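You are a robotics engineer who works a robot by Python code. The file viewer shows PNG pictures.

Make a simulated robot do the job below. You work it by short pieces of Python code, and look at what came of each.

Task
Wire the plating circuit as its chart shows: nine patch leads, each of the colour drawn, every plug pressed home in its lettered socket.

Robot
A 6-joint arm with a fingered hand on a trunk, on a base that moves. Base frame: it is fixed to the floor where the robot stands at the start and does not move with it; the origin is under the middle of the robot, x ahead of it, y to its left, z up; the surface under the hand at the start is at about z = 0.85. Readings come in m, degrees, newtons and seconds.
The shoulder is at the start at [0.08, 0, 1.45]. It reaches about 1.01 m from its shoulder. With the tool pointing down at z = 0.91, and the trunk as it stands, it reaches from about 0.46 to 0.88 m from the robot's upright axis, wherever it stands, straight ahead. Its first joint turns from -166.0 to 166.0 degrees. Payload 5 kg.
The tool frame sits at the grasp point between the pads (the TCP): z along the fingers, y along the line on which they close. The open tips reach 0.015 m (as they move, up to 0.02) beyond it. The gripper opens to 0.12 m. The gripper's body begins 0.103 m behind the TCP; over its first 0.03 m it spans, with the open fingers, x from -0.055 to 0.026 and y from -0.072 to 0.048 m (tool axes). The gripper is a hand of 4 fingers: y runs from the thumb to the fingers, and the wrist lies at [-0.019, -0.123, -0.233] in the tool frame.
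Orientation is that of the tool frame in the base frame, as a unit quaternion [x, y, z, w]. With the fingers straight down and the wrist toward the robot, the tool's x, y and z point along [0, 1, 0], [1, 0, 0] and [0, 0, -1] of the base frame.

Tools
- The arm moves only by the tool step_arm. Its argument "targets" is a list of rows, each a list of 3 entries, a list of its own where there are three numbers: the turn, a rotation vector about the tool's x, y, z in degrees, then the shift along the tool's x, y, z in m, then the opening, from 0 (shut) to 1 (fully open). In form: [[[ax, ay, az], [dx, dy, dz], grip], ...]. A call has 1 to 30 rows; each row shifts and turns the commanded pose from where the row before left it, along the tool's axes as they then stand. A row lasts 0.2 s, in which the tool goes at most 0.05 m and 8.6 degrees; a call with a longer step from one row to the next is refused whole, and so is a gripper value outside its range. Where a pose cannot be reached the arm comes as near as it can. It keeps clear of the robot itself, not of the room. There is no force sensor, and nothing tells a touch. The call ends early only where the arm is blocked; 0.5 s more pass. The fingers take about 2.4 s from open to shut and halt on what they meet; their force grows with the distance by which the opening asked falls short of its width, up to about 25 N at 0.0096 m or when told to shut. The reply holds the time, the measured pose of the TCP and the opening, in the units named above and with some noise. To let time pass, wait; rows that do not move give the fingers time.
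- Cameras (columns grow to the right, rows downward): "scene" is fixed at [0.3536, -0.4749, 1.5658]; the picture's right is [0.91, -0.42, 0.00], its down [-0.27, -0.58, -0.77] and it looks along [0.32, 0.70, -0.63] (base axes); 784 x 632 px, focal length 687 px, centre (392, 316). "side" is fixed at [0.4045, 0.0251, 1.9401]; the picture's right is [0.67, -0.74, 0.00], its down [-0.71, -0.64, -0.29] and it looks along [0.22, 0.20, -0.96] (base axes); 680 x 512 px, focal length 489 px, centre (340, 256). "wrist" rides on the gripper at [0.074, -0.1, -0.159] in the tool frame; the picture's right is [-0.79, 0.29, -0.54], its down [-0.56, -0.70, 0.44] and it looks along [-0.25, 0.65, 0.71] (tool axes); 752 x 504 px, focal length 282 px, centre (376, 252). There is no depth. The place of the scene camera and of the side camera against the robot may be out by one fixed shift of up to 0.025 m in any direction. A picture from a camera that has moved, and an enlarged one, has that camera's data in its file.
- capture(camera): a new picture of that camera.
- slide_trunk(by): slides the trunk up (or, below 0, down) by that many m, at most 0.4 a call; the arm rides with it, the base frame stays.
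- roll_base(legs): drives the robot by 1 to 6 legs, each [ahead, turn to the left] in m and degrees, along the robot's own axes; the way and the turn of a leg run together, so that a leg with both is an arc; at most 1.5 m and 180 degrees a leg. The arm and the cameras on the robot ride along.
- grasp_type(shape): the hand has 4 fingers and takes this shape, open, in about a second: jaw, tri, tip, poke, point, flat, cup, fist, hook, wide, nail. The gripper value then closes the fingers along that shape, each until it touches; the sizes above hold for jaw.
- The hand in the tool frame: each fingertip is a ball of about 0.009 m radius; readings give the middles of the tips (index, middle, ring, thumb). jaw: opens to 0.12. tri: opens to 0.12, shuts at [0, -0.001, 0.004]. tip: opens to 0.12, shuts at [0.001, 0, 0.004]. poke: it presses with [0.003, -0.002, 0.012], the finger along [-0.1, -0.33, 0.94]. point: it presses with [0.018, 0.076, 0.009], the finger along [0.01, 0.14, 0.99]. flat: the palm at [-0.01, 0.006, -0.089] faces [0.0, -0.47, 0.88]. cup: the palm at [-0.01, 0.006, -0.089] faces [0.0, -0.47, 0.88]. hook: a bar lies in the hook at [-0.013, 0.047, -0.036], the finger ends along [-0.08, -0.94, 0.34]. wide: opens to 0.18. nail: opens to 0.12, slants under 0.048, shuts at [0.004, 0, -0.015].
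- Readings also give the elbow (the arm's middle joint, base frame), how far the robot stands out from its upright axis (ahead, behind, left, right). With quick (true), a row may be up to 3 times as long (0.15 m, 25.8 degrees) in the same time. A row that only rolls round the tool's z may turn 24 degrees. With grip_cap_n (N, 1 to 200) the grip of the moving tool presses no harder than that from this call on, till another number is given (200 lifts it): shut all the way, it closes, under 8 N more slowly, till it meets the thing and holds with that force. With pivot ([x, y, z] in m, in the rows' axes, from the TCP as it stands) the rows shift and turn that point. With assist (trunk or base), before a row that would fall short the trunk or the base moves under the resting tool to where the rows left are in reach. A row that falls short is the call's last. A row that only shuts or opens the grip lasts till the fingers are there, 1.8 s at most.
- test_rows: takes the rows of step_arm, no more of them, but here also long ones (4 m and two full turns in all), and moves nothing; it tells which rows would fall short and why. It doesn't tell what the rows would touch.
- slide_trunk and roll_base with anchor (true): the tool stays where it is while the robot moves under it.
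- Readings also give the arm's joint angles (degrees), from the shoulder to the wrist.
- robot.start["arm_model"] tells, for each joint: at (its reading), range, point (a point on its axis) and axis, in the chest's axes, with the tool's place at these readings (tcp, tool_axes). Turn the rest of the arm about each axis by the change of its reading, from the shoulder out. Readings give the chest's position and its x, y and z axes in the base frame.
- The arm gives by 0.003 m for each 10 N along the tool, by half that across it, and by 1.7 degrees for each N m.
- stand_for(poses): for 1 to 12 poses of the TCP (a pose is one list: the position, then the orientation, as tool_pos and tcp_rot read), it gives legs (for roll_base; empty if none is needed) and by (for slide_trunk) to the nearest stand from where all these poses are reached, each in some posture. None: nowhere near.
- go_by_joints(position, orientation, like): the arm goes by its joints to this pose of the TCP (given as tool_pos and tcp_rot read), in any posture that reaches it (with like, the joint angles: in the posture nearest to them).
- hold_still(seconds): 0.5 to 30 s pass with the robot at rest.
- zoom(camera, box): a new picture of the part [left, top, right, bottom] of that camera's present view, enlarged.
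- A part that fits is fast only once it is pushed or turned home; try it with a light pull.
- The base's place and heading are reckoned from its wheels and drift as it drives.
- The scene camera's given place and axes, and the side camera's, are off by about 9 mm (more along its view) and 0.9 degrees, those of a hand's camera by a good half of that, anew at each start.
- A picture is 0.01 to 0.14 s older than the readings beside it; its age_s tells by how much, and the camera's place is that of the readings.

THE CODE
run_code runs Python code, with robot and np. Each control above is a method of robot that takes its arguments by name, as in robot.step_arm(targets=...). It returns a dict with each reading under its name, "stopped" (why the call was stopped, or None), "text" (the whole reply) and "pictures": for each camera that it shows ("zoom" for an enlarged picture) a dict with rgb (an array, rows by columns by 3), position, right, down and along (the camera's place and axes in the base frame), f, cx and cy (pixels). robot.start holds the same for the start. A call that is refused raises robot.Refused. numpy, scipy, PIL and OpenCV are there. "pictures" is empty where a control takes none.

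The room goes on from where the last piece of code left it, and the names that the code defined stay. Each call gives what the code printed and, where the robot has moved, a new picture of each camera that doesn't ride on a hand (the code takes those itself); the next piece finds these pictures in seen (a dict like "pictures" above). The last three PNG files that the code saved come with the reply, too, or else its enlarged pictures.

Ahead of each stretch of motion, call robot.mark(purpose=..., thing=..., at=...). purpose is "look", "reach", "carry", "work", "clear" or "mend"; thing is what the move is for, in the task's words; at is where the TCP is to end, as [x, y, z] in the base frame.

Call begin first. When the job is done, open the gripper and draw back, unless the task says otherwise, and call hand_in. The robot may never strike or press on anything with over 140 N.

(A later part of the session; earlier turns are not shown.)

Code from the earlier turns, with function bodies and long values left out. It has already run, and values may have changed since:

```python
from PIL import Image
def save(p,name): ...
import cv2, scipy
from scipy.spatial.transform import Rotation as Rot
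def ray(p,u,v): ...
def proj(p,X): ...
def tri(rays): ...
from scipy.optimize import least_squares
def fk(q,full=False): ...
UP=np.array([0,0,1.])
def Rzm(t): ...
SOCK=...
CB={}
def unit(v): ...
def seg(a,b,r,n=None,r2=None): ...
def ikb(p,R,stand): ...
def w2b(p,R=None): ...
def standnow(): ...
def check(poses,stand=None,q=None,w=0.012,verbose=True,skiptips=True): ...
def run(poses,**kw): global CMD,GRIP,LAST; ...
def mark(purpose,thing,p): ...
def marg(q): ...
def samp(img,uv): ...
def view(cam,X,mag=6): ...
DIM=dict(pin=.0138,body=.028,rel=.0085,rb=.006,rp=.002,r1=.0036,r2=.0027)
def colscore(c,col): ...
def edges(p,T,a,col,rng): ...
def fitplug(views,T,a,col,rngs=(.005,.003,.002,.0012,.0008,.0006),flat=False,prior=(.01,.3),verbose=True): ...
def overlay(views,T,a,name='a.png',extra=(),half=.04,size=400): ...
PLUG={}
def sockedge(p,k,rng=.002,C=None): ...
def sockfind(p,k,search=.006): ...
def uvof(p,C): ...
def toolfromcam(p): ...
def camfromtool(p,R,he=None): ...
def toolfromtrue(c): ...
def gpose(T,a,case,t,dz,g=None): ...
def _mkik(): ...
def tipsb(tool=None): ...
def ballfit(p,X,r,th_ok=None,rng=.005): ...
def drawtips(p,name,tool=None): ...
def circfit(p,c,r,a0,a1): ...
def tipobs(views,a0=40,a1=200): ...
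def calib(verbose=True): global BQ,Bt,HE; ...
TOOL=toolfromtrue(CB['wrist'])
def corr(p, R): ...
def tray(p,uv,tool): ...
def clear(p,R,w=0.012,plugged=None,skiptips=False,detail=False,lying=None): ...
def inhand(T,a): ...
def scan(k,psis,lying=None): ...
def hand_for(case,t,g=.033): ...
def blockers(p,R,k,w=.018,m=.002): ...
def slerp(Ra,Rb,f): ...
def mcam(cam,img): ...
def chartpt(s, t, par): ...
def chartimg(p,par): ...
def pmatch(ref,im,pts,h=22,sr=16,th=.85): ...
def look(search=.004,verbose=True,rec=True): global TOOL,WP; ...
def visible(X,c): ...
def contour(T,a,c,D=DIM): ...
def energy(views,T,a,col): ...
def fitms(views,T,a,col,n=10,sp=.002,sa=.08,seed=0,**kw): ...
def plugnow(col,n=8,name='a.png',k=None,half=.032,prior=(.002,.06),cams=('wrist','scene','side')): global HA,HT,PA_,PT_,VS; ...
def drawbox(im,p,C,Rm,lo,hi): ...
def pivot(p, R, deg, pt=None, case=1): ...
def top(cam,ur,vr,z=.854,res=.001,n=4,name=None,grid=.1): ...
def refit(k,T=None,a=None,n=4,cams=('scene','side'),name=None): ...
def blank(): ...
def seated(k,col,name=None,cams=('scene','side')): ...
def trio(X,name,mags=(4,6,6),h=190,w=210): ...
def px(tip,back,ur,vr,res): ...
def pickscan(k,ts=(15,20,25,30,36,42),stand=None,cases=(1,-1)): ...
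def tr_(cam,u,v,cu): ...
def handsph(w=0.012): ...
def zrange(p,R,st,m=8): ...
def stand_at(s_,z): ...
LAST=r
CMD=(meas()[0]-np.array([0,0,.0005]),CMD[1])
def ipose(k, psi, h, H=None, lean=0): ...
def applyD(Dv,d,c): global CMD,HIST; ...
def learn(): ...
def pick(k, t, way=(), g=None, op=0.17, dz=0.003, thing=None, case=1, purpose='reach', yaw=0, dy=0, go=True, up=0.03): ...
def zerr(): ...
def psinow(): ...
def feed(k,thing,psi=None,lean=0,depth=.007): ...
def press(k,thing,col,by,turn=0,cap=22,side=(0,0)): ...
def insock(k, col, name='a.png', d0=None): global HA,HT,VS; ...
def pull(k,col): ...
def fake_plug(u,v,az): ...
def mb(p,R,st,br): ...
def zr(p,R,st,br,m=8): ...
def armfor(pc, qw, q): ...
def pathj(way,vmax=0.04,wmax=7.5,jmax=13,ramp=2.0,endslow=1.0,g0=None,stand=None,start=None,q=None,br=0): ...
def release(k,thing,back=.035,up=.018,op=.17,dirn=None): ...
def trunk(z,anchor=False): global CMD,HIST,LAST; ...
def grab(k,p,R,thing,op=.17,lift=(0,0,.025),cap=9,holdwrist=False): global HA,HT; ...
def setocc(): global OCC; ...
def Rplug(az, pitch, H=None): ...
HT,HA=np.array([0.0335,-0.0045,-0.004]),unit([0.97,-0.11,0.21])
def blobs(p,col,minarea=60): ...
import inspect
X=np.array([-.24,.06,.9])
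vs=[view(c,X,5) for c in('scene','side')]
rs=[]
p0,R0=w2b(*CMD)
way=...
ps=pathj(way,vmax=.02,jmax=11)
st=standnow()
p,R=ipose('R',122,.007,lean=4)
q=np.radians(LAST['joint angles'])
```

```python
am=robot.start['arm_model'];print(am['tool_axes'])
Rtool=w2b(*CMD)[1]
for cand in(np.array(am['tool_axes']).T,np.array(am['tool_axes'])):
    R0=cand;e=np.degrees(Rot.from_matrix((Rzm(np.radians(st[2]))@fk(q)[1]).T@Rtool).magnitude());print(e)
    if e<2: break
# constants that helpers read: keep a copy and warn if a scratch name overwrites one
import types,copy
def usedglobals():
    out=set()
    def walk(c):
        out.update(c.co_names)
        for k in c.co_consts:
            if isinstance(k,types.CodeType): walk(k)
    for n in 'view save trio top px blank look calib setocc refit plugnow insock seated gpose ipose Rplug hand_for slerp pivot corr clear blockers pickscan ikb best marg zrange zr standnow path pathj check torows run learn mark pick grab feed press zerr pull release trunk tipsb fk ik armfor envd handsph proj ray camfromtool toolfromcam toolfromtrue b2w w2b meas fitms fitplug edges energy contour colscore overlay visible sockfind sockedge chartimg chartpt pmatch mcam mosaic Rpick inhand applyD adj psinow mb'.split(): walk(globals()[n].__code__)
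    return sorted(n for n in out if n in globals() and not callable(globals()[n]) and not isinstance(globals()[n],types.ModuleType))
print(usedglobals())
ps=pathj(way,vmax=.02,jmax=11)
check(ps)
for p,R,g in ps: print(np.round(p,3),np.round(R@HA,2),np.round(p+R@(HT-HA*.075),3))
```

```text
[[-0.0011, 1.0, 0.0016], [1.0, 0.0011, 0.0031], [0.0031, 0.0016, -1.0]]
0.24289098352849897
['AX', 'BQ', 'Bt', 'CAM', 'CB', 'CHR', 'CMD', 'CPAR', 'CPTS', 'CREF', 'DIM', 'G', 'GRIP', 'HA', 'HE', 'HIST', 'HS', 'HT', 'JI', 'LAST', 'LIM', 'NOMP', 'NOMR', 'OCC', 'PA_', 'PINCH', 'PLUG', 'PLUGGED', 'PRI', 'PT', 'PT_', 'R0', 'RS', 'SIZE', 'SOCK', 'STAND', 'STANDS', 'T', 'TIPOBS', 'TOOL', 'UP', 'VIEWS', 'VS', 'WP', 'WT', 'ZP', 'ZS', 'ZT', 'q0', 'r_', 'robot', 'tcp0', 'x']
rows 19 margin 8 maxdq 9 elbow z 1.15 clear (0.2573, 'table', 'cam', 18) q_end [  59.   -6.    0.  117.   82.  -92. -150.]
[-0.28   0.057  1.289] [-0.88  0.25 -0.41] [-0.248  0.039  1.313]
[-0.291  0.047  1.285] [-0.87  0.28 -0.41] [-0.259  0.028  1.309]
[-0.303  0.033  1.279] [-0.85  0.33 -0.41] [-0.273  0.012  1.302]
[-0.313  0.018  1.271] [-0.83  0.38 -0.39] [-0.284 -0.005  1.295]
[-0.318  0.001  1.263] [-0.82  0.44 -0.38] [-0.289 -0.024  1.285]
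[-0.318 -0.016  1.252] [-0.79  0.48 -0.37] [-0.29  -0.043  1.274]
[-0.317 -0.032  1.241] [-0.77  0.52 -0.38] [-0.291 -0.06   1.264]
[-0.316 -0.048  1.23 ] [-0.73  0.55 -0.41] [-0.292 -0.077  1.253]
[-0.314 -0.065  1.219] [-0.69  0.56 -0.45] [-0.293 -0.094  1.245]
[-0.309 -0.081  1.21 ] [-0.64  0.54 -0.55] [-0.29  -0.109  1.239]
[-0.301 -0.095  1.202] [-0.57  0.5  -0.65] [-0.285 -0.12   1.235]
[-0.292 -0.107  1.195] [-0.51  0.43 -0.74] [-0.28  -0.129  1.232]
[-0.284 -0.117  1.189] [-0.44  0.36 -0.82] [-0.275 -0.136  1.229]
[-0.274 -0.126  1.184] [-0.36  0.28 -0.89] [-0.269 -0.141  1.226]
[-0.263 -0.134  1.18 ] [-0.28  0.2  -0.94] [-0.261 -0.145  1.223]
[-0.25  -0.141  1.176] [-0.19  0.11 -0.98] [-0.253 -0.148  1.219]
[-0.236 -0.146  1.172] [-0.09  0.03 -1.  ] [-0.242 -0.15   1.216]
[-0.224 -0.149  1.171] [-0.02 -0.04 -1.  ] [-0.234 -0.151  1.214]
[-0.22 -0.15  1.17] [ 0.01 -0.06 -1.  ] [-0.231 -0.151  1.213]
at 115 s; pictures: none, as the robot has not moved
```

```python
KEEP={n:copy.deepcopy(globals()[n]) for n in 'AX CAM CHR CPAR CPTS CREF DIM G JI LIM NOMP NOMR PINCH PT R0 RS SIZE SOCK UP WT ZP ZS ZT q0 tcp0 r_'.split()}
def guard():
    for n,v in KEEP.items():
        w=globals()[n]
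        same=all(np.array_equal(w[k],v[k]) if not isinstance(v[k],dict) else True for k in v) if isinstance(v,dict) else repr(w)==repr(v)
        if not same: print('restored',n);globals()[n]=copy.deepcopy(v)
_run=run
def run(poses,**kw):
    guard();return _run(poses,**kw)
V=lambda *a:np.array(a,float)
way=[(V(-.316,.02,1.258),[85,-95,-60],0),(V(-.312,-.04,1.222),[85,-95,-66],0),(V(-.275,-.11,1.205),[84,-95,-80],0),(V(-.24,-.14,1.205),[84,-95,-92],0)]
ps=pathj(way,vmax=.02,jmax=11)
mm,dq,cl,qe=check(ps)
for p,R,g in ps: print(np.round(p,3),np.round(R@HA,2),np.round(p+R@(HT-HA*.075),3))
st2=st[:3]+(1.335,);pe=ps[-1][0]-UP*(st[3]-1.335);Re=ps[-1][1];print(clear(pe,Re,.005,detail=True,lying=PLUG))
p,R=ipose('R',122,.007,lean=4)
ps2=pathj([(p+V(-.04,-.015,.04),None,0),(p+UP*.015,R,0),(p,R,0)],start=(pe,Re),stand=st2,q=qe,endslow=2);check(ps2,stand=st2,q=qe,w=.005)
```

```text
rows 16 margin 12 maxdq 5 elbow z 1.15 clear (0.3284, 'cu', 'thumb', 15) q_end [ 59.  -1.   0. 121.  84. -95. -92.]
[-0.28   0.059  1.288] [-0.88  0.25 -0.41] [-0.248  0.04   1.312]
[-0.291  0.052  1.282] [-0.87  0.27 -0.4 ] [-0.259  0.033  1.306]
[-0.304  0.041  1.274] [-0.87  0.31 -0.39] [-0.273  0.021  1.297]
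[-0.314  0.028  1.264] [-0.86  0.36 -0.37] [-0.283  0.006  1.286]
[-0.316  0.013  1.253] [-0.84  0.4  -0.35] [-0.286 -0.011  1.275]
[-0.315 -0.003  1.242] [-0.83  0.45 -0.34] [-0.286 -0.028  1.263]
[-0.314 -0.019  1.232] [-0.81  0.49 -0.33] [-0.286 -0.046  1.253]
[-0.312 -0.036  1.224] [-0.78  0.53 -0.34] [-0.286 -0.064  1.245]
[-0.309 -0.053  1.218] [-0.75  0.56 -0.36] [-0.284 -0.082  1.239]
[-0.302 -0.07   1.212] [-0.72  0.57 -0.4 ] [-0.278 -0.099  1.236]
[-0.292 -0.086  1.208] [-0.69  0.57 -0.44] [-0.271 -0.115  1.233]
[-0.282 -0.101  1.206] [-0.66  0.56 -0.5 ] [-0.261 -0.13   1.233]
[-0.27  -0.116  1.205] [-0.63  0.54 -0.56] [-0.251 -0.143  1.235]
[-0.256 -0.129  1.205] [-0.6   0.5  -0.62] [-0.239 -0.154  1.237]
[-0.244 -0.137  1.205] [-0.57  0.47 -0.67] [-0.229 -0.161  1.239]
[-0.24  -0.14   1.205] [-0.56  0.46 -0.69] [-0.225 -0.163  1.24 ]
[(0.0997, 'K2b', 'thumb'), (0.1075, 'K2a', 'thumb'), (0.1092, 'table', 'thumb'), (0.1383, 'B2b', 'thumb')]
rows 11 margin 14 maxdq 9 elbow z 0.93 clear (0.0054, 'cu', 'index', 10) q_end [  45.   26.    0.   72.   82.  -97. -158.]
at 115 s; pictures: none, as the robot has not moved
```

```python
way=[(V(-.316,.02,1.258),[85,-95,-60],0),(V(-.312,-.04,1.222),[85,-95,-66],0),(V(-.26,-.125,1.2),[84,-95,-86],0)]
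ps=pathj(way,vmax=.02,jmax=11);mm,dq,cl,qe=check(ps);assert mm>3
mark('carry','blue lead to socket R',ipose('R',122,.007,lean=4)[0])
r=run(ps)
pic=robot.capture(camera='scene')['pictures']['scene'];save(pic,'a.png')
trunk(1.335)
```

```text
rows 14 margin 12 maxdq 4 elbow z 1.15 clear (0.3271, 'table', 'thumb', 13) q_end [ 59.  -4.   0. 123.  84. -95. -86.]
t 118.6 at [-0.2602 -0.1259  1.2009] err mm [-0.2 -0.9  0.9] deg [0.32 0.33 0.23] grip 0.0027 chest z 1.5613
trunk 1.3346 None at [-0.2605 -0.1262  0.9752] err mm [-0.5 -1.4  0.9] deg [0.32 0.33 0.23]
at 122 s; pictures: scene, side, a.png
```

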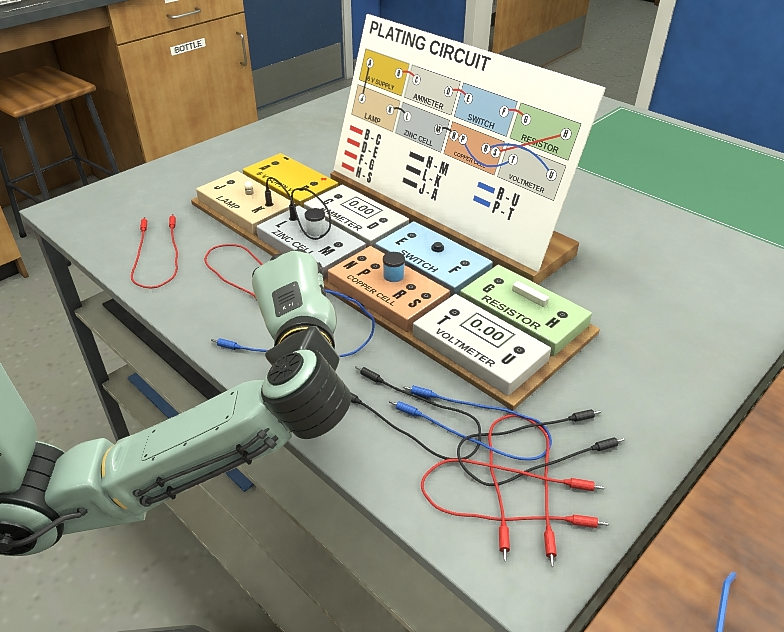

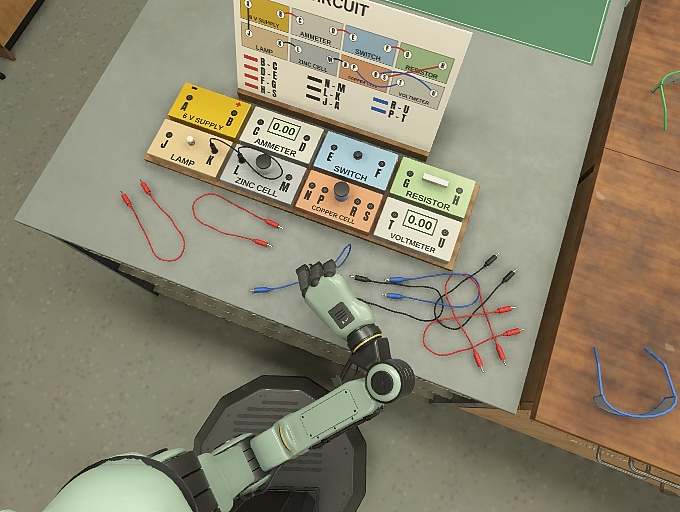

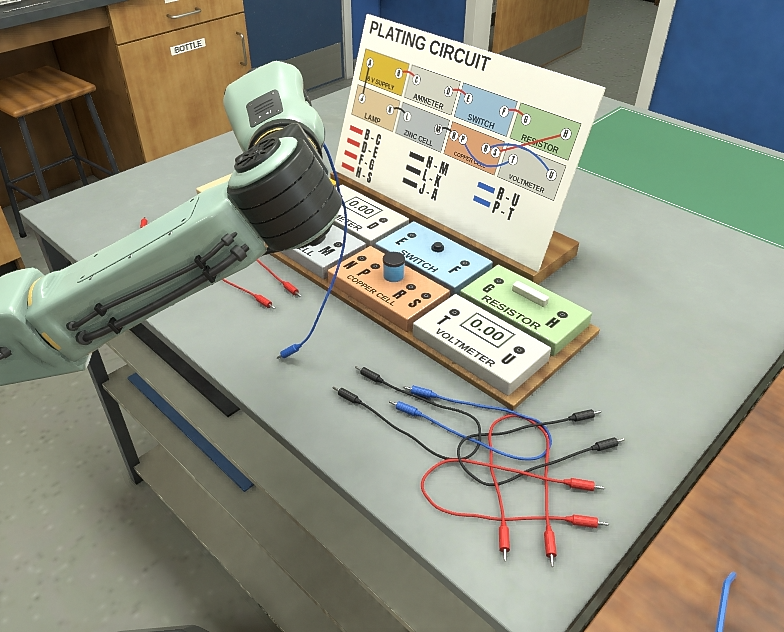

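```python
print(LAST['fingertips'],LAST['grip_width'])
T_,a_=plugnow('B',prior=(.004,.15))
trio(TOOL[0],'b.png')
```

```text
[[0.0057, 0.0088, -0.0142], [-0.0107, -0.0028, -0.0693], [-0.0334, -0.0051, -0.0782], [0.0027, -0.0139, -0.0173]] 0.0026
sockets NPRS chart 35 / 35 res 0.17 cam shift [-0.95  1.44  2.33] [-0.   -0.06  0.04] sd [0.13 0.15 0.18]
energy [np.float64(8.1), np.float64(7.5), np.float64(6.4), np.float64(5.7), np.float64(5.7)] tip spread mm [0.45 1.64 0.77]
plug tip [-0.284  -0.1075  0.9622] axis [-0.413   0.73   -0.5446] inl [44, 0, 0] sd mm [0.92 0.58 0.04]
in hand [ 0.0339 -0.0003  0.0011] [0.9115 0.1189 0.3937] t=23.4
at 122 s; pictures: a.png, b.png
```

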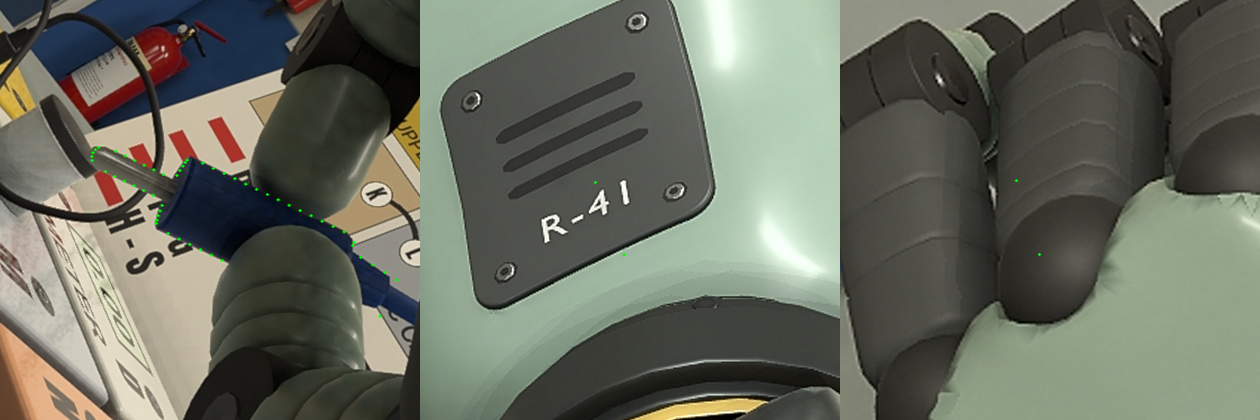

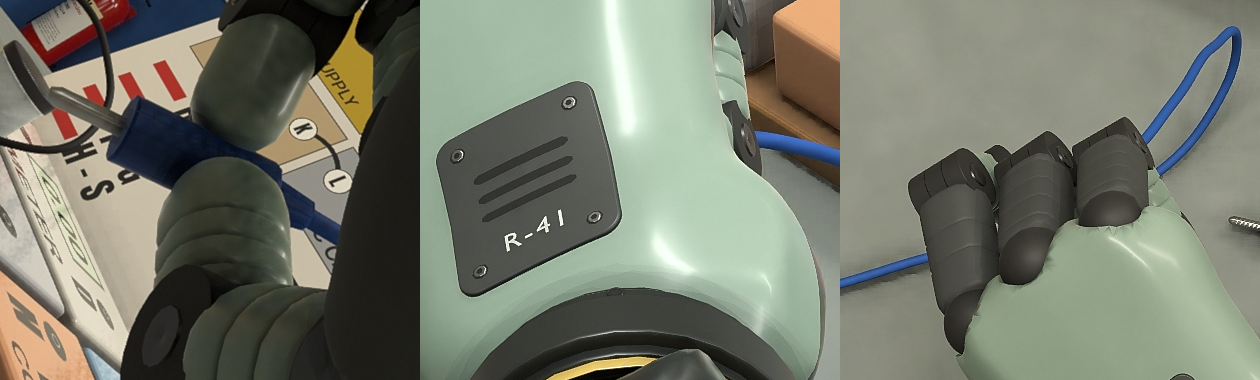

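```python
st=standnow()
for psi in(105,110,115,120,125,130):
    p,R=ipose('R',psi,-.0158,lean=0);print(psi,clear(p,R,.004,detail=True),zr(p,R,st,0),np.round(np.degrees(ikb(p,R,st)[0])))
```

```text
105 [(-0.0053, 'cu', 'index'), (0.006, 'mod', 'index'), (0.031, 'board', 'index'), (0.0457, 'table', 'index')] 124-144 [  40.   16.    0.   94.   63.  -83. -147.]
110 [(-0.0027, 'cu', 'index'), (0.006, 'mod', 'index'), (0.031, 'board', 'index'), (0.0457, 'table', 'index')] 124-142 [  41.   18.    0.   90.   65.  -88. -150.]
115 [(-0.0001, 'cu', 'index'), (0.006, 'mod', 'index'), (0.031, 'board', 'index'), (0.0457, 'table', 'index')] 124-156 [  42.   21.    0.   87.   67.  -92. -153.]
120 [(0.0025, 'cu', 'index'), (0.006, 'mod', 'index'), (0.031, 'board', 'index'), (0.0457, 'table', 'index')] 124-138 [  42.   23.    0.   82.   68.  -96. -157.]
125 [(0.005, 'cu', 'index'), (0.006, 'mod', 'index'), (0.031, 'board', 'index'), (0.0457, 'table', 'index')] 124-134 [  42.   26.    0.   78.   69. -100. -160.]
130 [(0.006, 'mod', 'index'), (0.0073, 'cu', 'index'), (0.031, 'board', 'index'), (0.0457, 'table', 'index')] 128-150 [  43.   29.    0.   73.   69. -104. -164.]
at 122 s; pictures: none, as the robot has not moved
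```

```python
p,R=ipose('R',124,.009,lean=0)
ps=pathj([(p+V(-.05,-.012,.035),None,0),(p+V(-.006,-.002,.014),R,0),(p,R,0)],endslow=2,vmax=.035);mm,dq,cl,qe=check(ps,w=.005);assert mm>3 and cl[0]>.002
mark('carry','blue lead to socket R',p);run(ps);learn()
T_,a_=plugnow('B',k='R',prior=(.003,.12))
```

```text
rows 13 margin 13 maxdq 8 elbow z 0.93 clear (0.0059, 'cu', 'index', 12) q_end [  42.   26.    0.   82.   69. -101. -156.]
t 125.3 at [-0.0474 -0.1243  0.9321] err mm [-0.5  0.3  1.3] deg [-0.21 -0.19 -0.04] grip 0.0026 chest z 1.3355
sockets FRST chart 61 / 61 res 0.20 cam shift [ 0.99  0.4  -0.34] [-0.12  0.09 -0.02] sd [0.05 0.05 0.04]
energy [np.float64(11.8), np.float64(11.8), np.float64(11.7), np.float64(11.7), np.float64(11.7)] tip spread mm [0.24 0.55 0.06]
plug tip [-0.0544 -0.1363  0.9014] axis [-0.0055 -0.0325 -0.9995] inl [34, 0, 0] sd mm [0.26 0.59 0.11]
in hand [ 0.0346 -0.0015 -0.0001] [0.9215 0.1    0.3752] t=22.2 ('rel R mm', array([ 0.6 , -1.28, 10.9 ]), 'lean', array([-0.3, -1.9]))
at 125 s; pictures: scene, side, a.png
```

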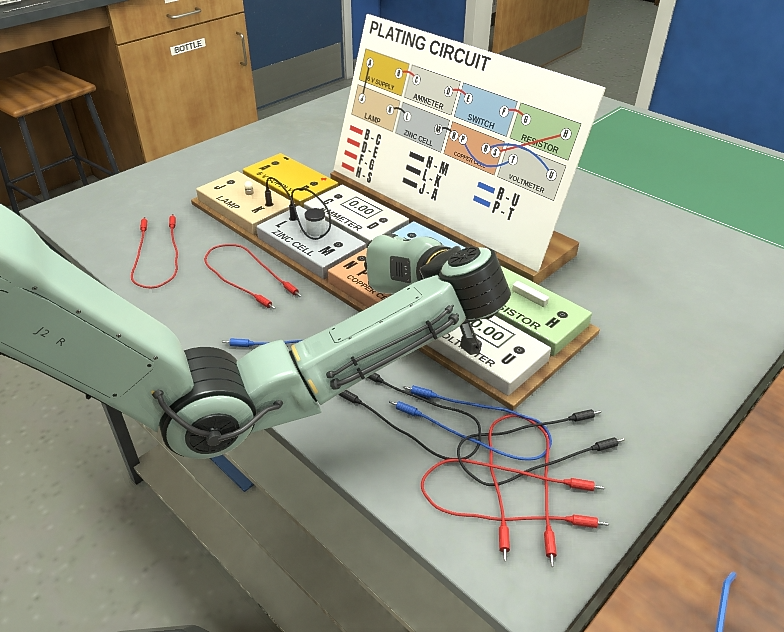

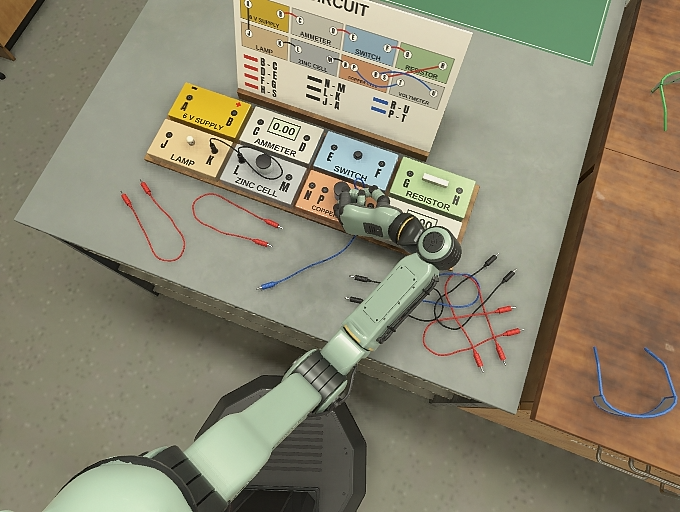

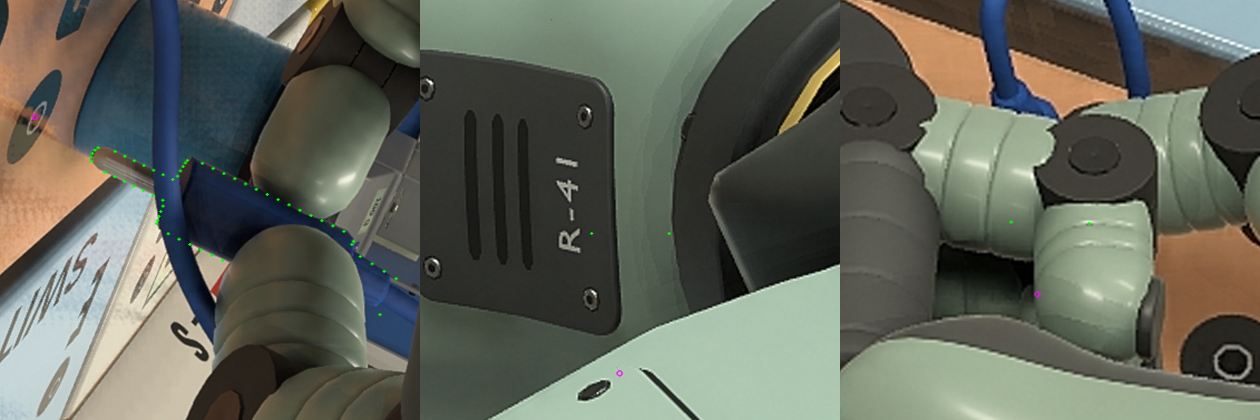

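```python
save(view('wrist',SOCK['R']+UP*.015,2.5),'a.png');save(view('side',SOCK['R']+UP*.015,5),'b.png');save(robot.capture(camera='wrist')['pictures']['wrist'],'c.png')
```

```text
at 125 s; pictures: a.png, b.png, c.png
```

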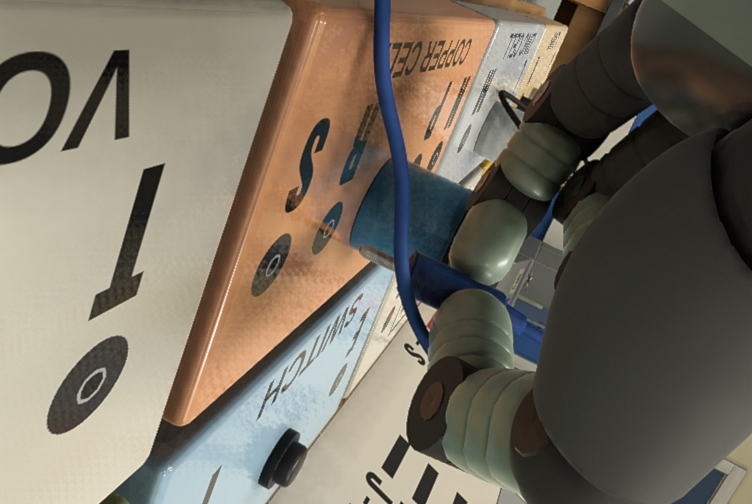

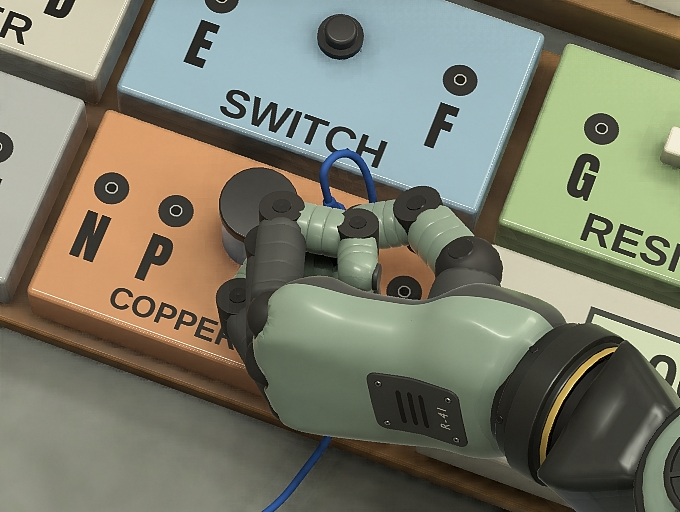

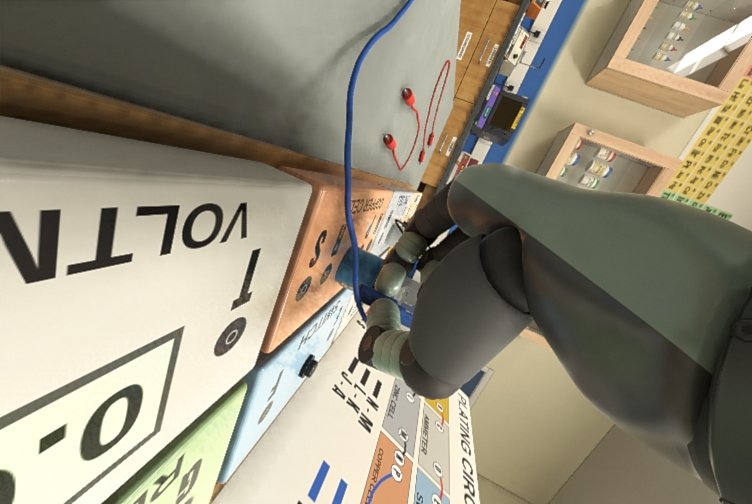

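```python
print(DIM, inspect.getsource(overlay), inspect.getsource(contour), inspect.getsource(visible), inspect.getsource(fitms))
def rings(p,T,a,name=None,half=.02,size=500):
    e1=unit(np.cross(a,[1,.1,0]));e2=np.cross(a,e1);uv=proj(p,T-a*.03);sc=p['f']/np.linalg.norm(T-p['position']);h=half*sc;k=size/2/h
    M=np.array([[k,0,size/2-k*(uv[0]-.5)],[0,k,size/2-k*(uv[1]-.5)]]);im=cv2.warpAffine(p['rgb'],M,(size,size),flags=cv2.INTER_CUBIC)
    for s,rr in((0,.002),(.0138,.006),(.0414,.006),(.0414,.0036),(.0502,.0025)):
        for th in np.linspace(0,2*np.pi,24,endpoint=False):
            w=proj(p,T-a*s+rr*(np.cos(th)*e1+np.sin(th)*e2));w=(w-uv)*k+size/2;cv2.circle(im,(int(round(w[0])),int(round(w[1]))),1,(255,255,0) if s>.04 else (0,255,0),-1)
    if name: Image.fromarray(im).save(name)
    return im
Image.fromarray(np.hstack([rings(view('side',T_),T_,a_),rings(view('wrist',T_-a_*.02,4),T_,a_,half=.035)])).save('a.png')
```

```text
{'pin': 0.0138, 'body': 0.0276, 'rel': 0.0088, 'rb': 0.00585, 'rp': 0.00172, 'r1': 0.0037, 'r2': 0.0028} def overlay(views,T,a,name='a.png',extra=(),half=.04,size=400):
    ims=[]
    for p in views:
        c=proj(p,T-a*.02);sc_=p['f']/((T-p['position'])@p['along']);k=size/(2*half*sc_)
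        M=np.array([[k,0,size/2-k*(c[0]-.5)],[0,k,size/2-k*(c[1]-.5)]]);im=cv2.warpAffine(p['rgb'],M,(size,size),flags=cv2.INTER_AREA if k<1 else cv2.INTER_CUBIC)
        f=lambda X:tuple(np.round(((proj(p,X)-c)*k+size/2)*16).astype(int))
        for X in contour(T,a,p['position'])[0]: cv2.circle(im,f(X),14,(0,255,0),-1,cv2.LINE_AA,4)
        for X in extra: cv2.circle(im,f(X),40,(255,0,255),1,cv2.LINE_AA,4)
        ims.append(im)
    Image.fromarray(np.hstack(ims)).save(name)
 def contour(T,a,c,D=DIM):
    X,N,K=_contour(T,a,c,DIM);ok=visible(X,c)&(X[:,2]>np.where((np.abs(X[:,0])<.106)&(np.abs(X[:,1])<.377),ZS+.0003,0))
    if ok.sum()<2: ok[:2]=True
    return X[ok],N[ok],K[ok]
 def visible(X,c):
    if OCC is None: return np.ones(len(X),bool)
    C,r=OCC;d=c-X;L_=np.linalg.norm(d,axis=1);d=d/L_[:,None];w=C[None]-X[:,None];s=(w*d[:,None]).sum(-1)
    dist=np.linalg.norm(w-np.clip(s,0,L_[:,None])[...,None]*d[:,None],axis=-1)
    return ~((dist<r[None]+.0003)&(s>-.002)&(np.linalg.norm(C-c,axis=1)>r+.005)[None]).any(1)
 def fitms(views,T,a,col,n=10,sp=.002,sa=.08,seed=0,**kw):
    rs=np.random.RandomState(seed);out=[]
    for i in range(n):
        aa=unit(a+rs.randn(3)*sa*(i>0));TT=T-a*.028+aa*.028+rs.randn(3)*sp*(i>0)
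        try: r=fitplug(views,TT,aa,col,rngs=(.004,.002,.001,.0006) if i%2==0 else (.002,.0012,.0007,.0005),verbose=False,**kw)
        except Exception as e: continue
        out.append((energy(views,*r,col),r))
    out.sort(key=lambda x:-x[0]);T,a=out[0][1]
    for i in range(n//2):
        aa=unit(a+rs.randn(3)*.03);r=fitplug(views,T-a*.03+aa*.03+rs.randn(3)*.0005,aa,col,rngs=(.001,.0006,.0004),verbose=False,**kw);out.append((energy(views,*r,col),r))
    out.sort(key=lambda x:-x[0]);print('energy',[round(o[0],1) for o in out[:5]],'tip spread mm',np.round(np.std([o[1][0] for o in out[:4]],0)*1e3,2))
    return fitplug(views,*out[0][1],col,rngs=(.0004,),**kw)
at 125 s; pictures: a.png
```

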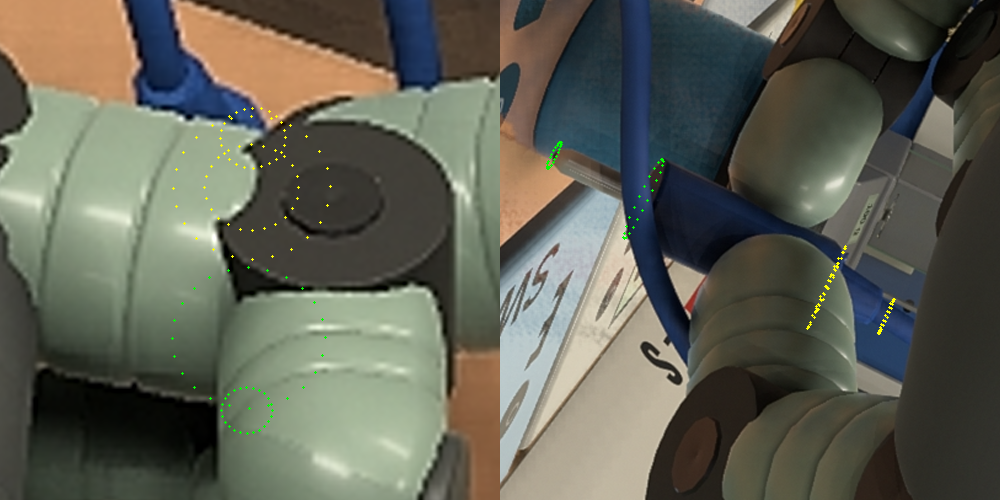

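```python
def enh(p,X,half,size=700,n=4,gam=.55,mag=6):
    ims=[view(p,X,mag) for i in range(n)];v=ims[0];rgb=np.mean([i['rgb'].astype(np.float32) for i in ims],0)
    uv=proj(v,X);sc=v['f']/((X-v['position'])@v['along']);k=size/2/(half*sc)
    M=np.array([[k,0,size/2-k*(uv[0]-.5)],[0,k,size/2-k*(uv[1]-.5)]]);im=cv2.warpAffine(rgb,M,(size,size),flags=cv2.INTER_CUBIC)
    return (np.clip(im/255,0,1)**gam*255).astype(np.uint8)
Image.fromarray(np.hstack([enh('wrist',T_-a_*.012,.016),enh('wrist',T_-a_*.043,.016)])).save('a.png')
```

```text
at 125 s; pictures: a.png
```

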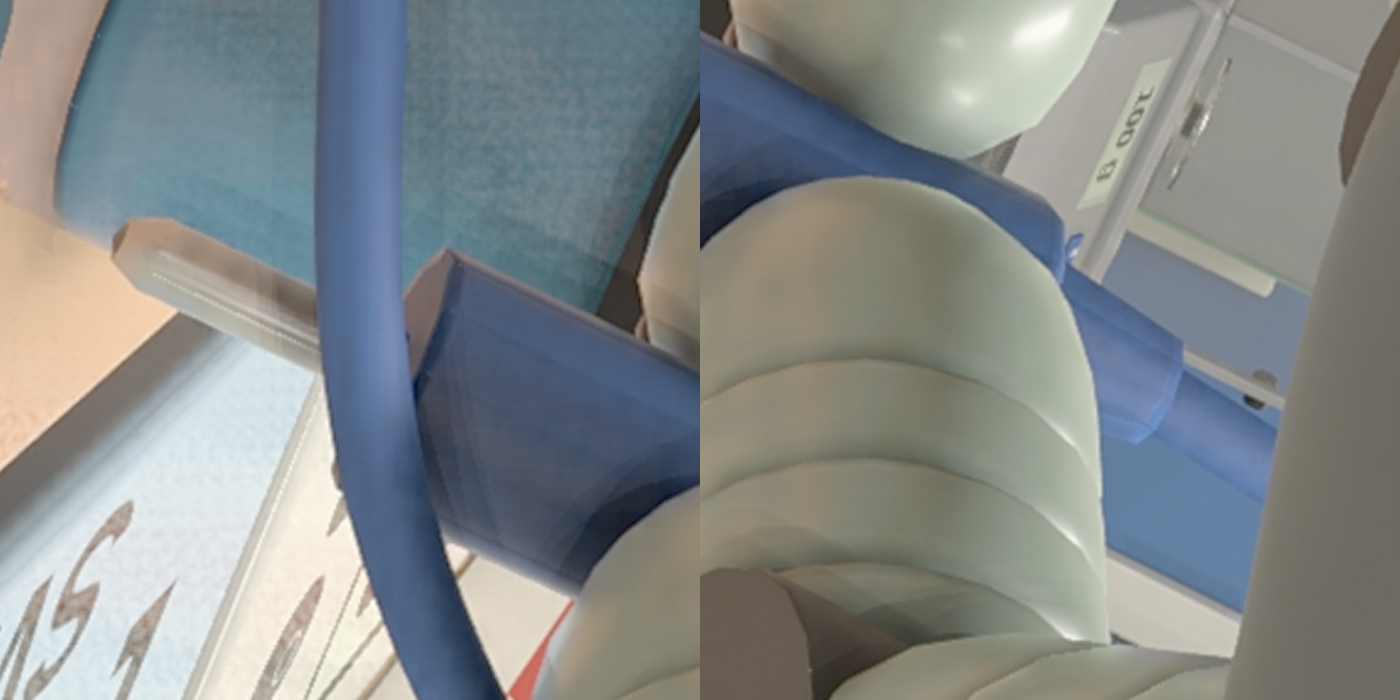

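```python
def big(X,half,size=900,n=4,gam=.55,mag=5,cam='wrist'):
    ims=[view(cam,X,mag) for i in range(n)];v=ims[0];rgb=np.mean([i['rgb'].astype(np.float32) for i in ims],0)
    uv=proj(v,X);sc=v['f']/((X-v['position'])@v['along']);k=size/2/(half*sc)
    M=np.array([[k,0,size/2-k*(uv[0]-.5)],[0,k,size/2-k*(uv[1]-.5)]]);im=cv2.warpAffine(rgb,M,(size,size),flags=cv2.INTER_CUBIC)
    return dict(v,f=v['f']*k,cx=(v['cx']-uv[0])*k+size/2,cy=(v['cy']-uv[1])*k+size/2,rgb=(np.clip(im/255,0,1)**gam*255).astype(np.uint8))
def drawplug(p,T,a,colr,im=None):
    im=p['rgb'].copy() if im is None else im;l=unit(p['position']-T);e1=unit(np.cross(a,l));e2=np.cross(e1,a)
    for s,rr in((0,.001),(.001,.00172),(.0138,.005),(.0146,.00585),(.0406,.00585),(.0414,.0037),(.0502,.0028)):
        for th in np.linspace(0,np.pi,13):
            w=proj(p,T-a*s+rr*(np.cos(th)*e1+np.sin(th)*e2));cv2.circle(im,(int(round(w[0]*16)),int(round(w[1]*16))),20,colr,-1,cv2.LINE_AA,4)
    return im
pb=big(T_-a_*.026,.032,1100)
To,ao=TOOL[0]+TOOL[1]@V(.0335,-.0045,-.004),TOOL[1]@unit([.97,-.11,.21])
im=drawplug(pb,To,ao,(255,255,0));im=drawplug(pb,T_,a_,(0,255,0),im);Image.fromarray(im).save('a.png');save(pb,'b.png')
print((To-SOCK['R'])*1e3,ao)
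```

```text
[-0.5306 -5.2682 13.8254] [-0.0332 -0.299  -0.9537]
at 125 s; pictures: a.png, b.png
```

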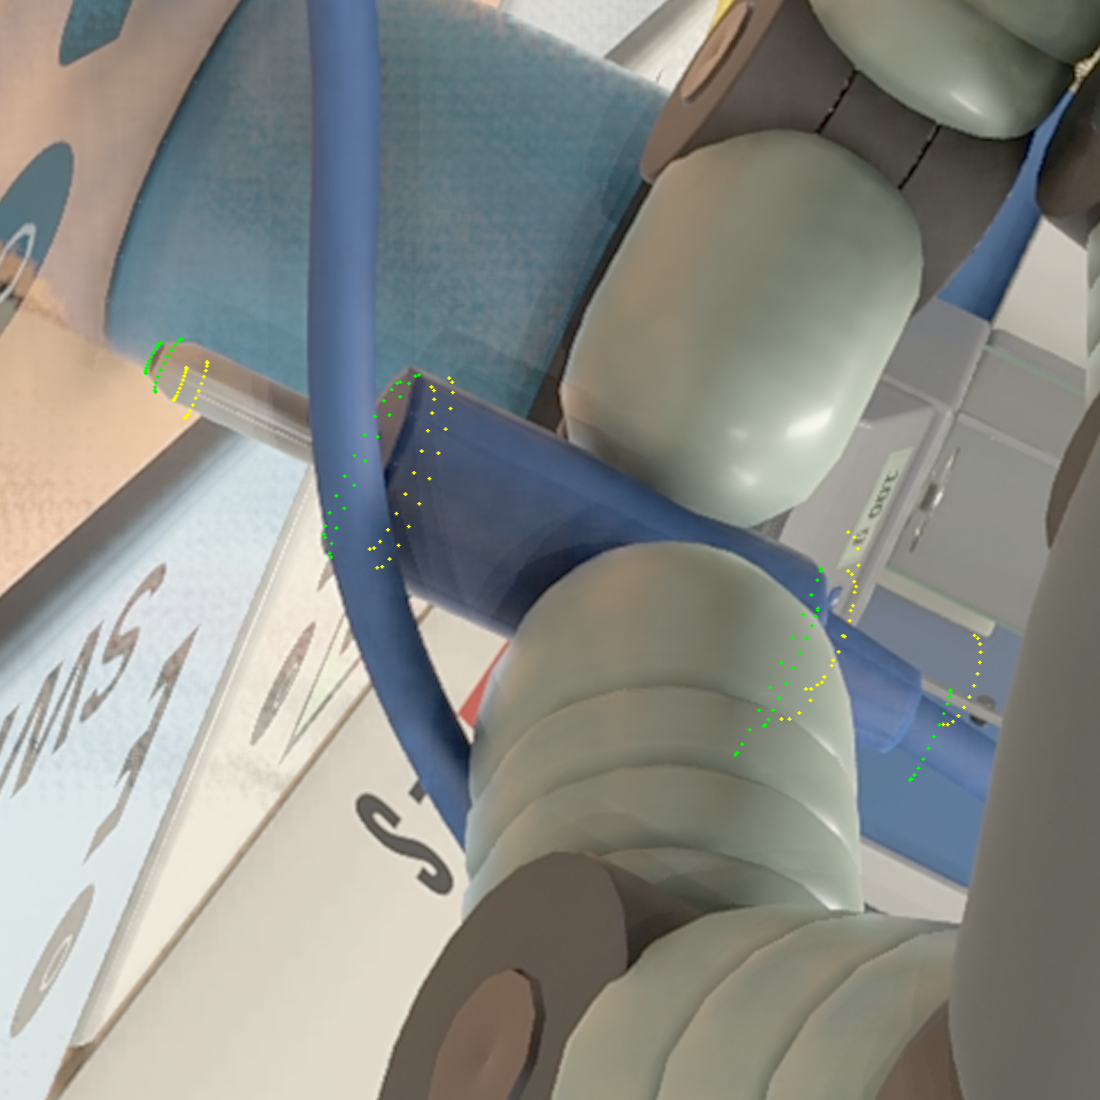

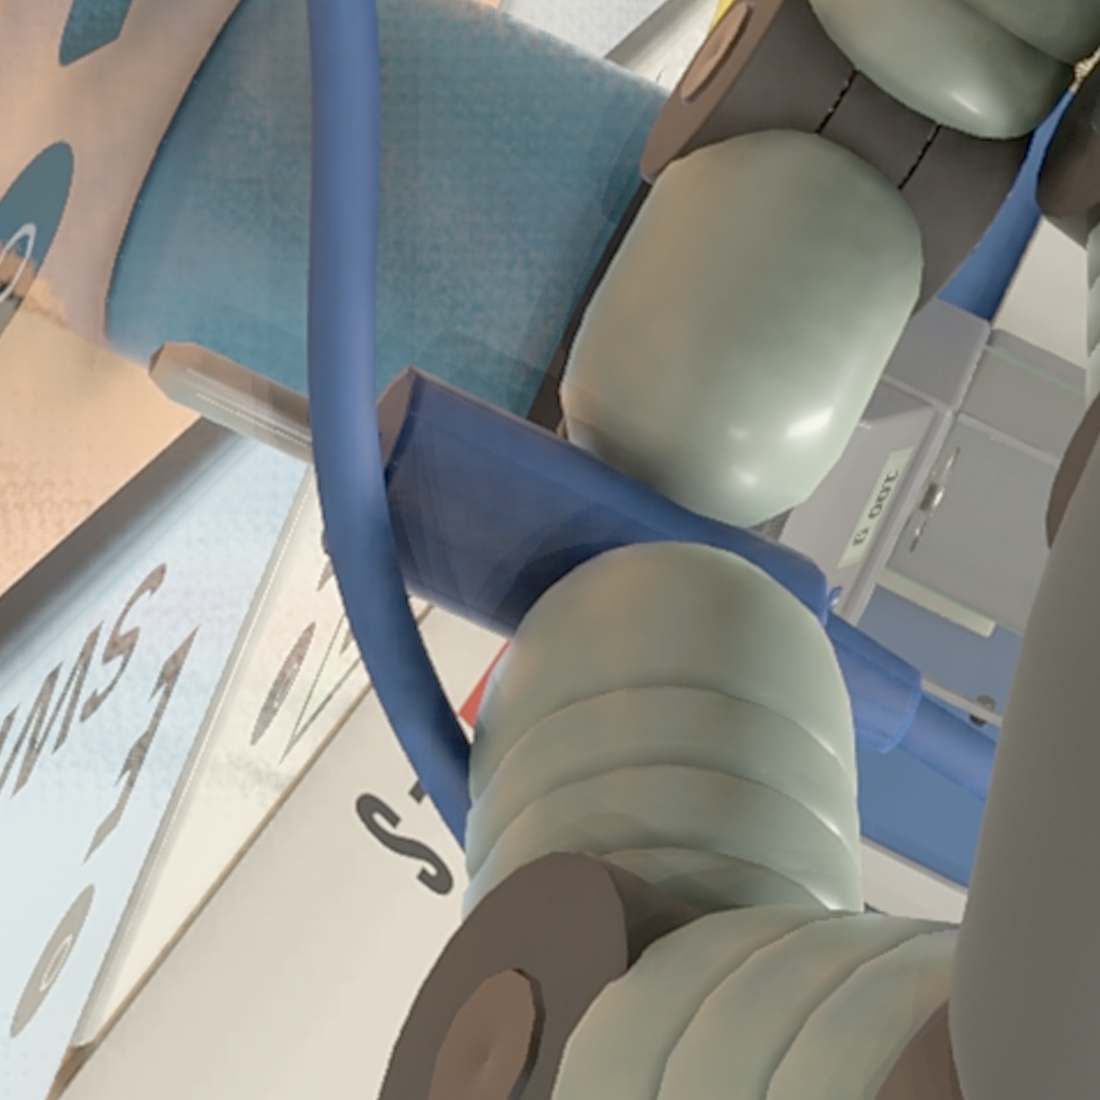

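```python
def rect(p,T,a,sr=(-.003,.056),wr=.009,res=.00004):
    # picture on the plane through the plug's axis that faces the camera
    l=unit(p['position']-T);e1=unit(np.cross(a,l));ss=np.arange(sr[0],sr[1],res);ws=np.arange(-wr,wr,res);Wg,Sg=np.meshgrid(ws,ss,indexing='ij')
    uv=proj(p,T-Sg[...,None]*a+Wg[...,None]*e1)-.5
    o=cv2.remap(p['rgb'],uv[...,0].astype(np.float32),uv[...,1].astype(np.float32),cv2.INTER_CUBIC)
    return o,lambda x,y:T-(sr[0]+x*res)*a+(-wr+y*res)*e1
pb=big(T_-a_*.026,.034,1400,n=6,mag=6)
o,tox=rect(pb,T_,a_);o2=o.copy()
for x in range(0,o.shape[1],100): cv2.line(o2,(x,0),(x,12),(255,255,0),1);cv2.putText(o2,str(x),(x+2,24),0,.4,(255,255,0),1)
for y in range(0,o.shape[0],50): cv2.line(o2,(0,y),(12,y),(255,255,0),1);cv2.putText(o2,str(y),(14,y+4),0,.4,(255,255,0),1)
g=cv2.GaussianBlur(o.astype(np.float32),(0,0),2.5);gx=np.sqrt((cv2.Sobel(g,cv2.CV_32F,1,0)**2+cv2.Sobel(g,cv2.CV_32F,0,1)**2).sum(-1))
Image.fromarray(np.vstack([o2,np.repeat(np.clip(gx*6,0,255).astype(np.uint8)[...,None],3,2)])).save('a.png')
```

```text
at 125 s; pictures: a.png
```

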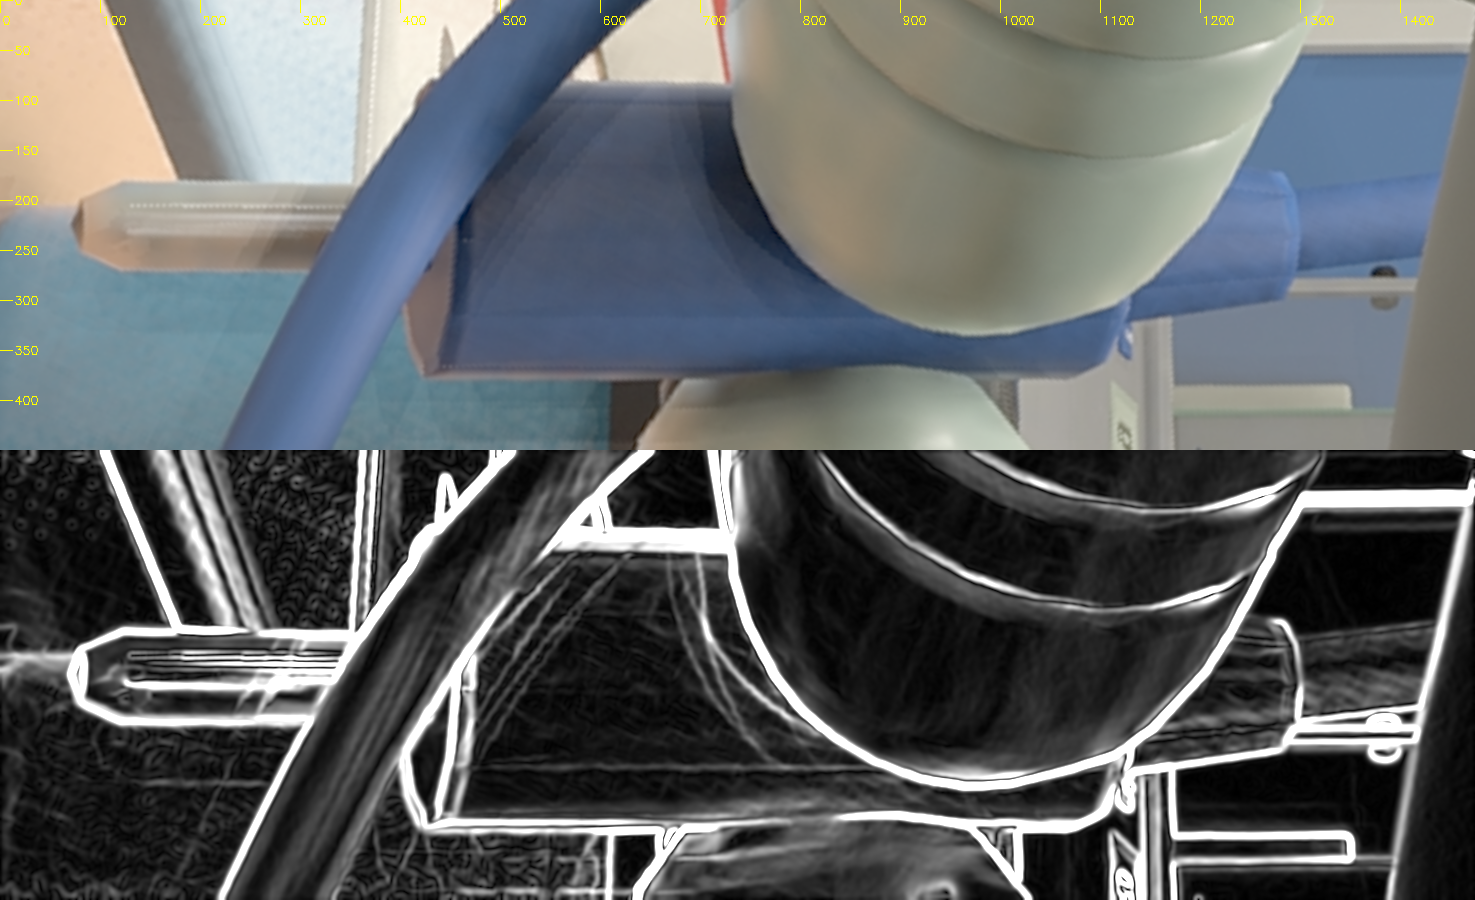

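```python
cpos=pb['position'];F=[(tox(79,228),0.),(tox(428,229),.0138),(tox(1281,236),.0502)]
ft=np.array(LAST['fingertips']);tb=TOOL[0]+ft@TOOL[1].T
def fman(x):
    T=x[:3];a=unit(a_+x[3:6]);r=[]
    for X,s in F:
        d=unit(X-cpos);w=T-a*s-cpos;r+=list((w-d*(w@d))/.0002)
    r.append((a@unit(T-a*.0138-cpos)+.2)/.025);r.append(x[3:6]@a_/.3)
    return r
s_=least_squares(fman,np.r_[T_,0,0,0],x_scale=1e-3);Tm,am_=s_.x[:3],unit(a_+s_.x[3:6]);print(np.round(s_.fun,1),(Tm-SOCK['R'])*1e3,am_,inhand(Tm,am_))
print('axis-tip dist',[np.linalg.norm(np.cross(tb[i]-Tm,am_))*1e3 for i in(0,3)])
HT,HA=inhand(Tm,am_)
def seenfrom(p,R,ht=None,ha=None,cam='scene',w=.005):
    # share of the held plug's outline that a fixed camera sees at this hand pose
    ht=HT if ht is None else ht;ha=HA if ha is None else ha
    S,nm=handsph(w);S=S.copy();nm=np.array(nm);S[nm=='wrist',3]=.05;st=standnow();so=ikb(p,R,st)
    C=p+S[:,:3]@R.T;rr=S[:,3]
    if so:
        pts=fk(so[0],True)[2]@Rzm(np.radians(st[2])).T+np.array([st[0],st[1],st[3]]);A=np.array(seg(pts[2],pts[4],.045)+seg(pts[1],pts[2],.06));C=np.r_[C,A[:,:3]];rr=np.r_[rr,A[:,3]]
    c=CB[cam]['position'];out=''
    for s in(0,.007,.014,.021,.028,.035,.042,.05):
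        X=p+R@(ht-ha*s);d=unit(c-X);w_=C-X;t_=w_@d;ds=np.linalg.norm(w_-t_[:,None]*d,axis=1)-rr;out+='#' if ds[t_>0].min()>.001 else '.'
    return out
for psi in range(40,170,10):
    p,R=ipose('R',psi,.02,lean=3);print(psi,seenfrom(p,R),seenfrom(p,R,cam='side'),clear(p,R,.005),round(mb(p,R,standnow(),0)))
```

```text
[ 0.1 -0.1 -0.  -0.1  0.1  0.1  0.  -0.  -0.   0.  -0. ] [-1.6776 -5.9827 12.159 ] [-0.1246 -0.3077 -0.9433] (array([ 0.0355, -0.0042, -0.0046]), array([ 0.9892, -0.0682,  0.13  ]))
axis-tip dist [np.float64(13.666028269988852), np.float64(14.57571567599227)]
40 ##....## .....### (0.0095, 'cu', 'index') 34
50 ......## .....### (0.0095, 'cu', 'index') 30
60 ......## .....### (0.0095, 'cu', 'index') 29
70 ......## .....### (0.0095, 'cu', 'index') 31
80 ......## .....### (0.0095, 'cu', 'index') 32
90 ......## ......## (0.0095, 'cu', 'index') 25
100 ......#. ......## (0.0102, 'cu', 'index') 20
110 ........ .......# (0.012, 'cu', 'index') 15
120 ........ .......# (0.0147, 'cu', 'index') 11
130 ........ .......# (-0.0079, 'mod', 'cam') 6
140 ........ ......## (-0.016, 'mod', 'cam') -2
150 ........ ......## (-0.016, 'mod', 'cam') -4
160 ........ .....### (-0.016, 'mod', 'cam') -99
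at 125 s; pictures: none, as the robot has not moved
```

```python
sb=big(Tm-am_*.046,.014,900,n=8,gam=.8,mag=6,cam='side')
def drawrings(p,T,a,colr=(255,255,0),im=None):
    im=p['rgb'].copy() if im is None else im;e1=unit(np.cross(a,[1,.1,0]));e2=np.cross(a,e1)
    for s,rr in((.0414,.005),(.0414,.0037),(.0502,.0026)):
        for th in np.linspace(0,2*np.pi,20,endpoint=False):
            w=proj(p,T-a*s+rr*(np.cos(th)*e1+np.sin(th)*e2));cv2.circle(im,(int(round(w[0]*16)),int(round(w[1]*16))),24,colr,-1,cv2.LINE_AA,4)
    return im
Image.fromarray(drawrings(sb,Tm,am_)).save('a.png')
```

```text
at 125 s; pictures: a.png
```

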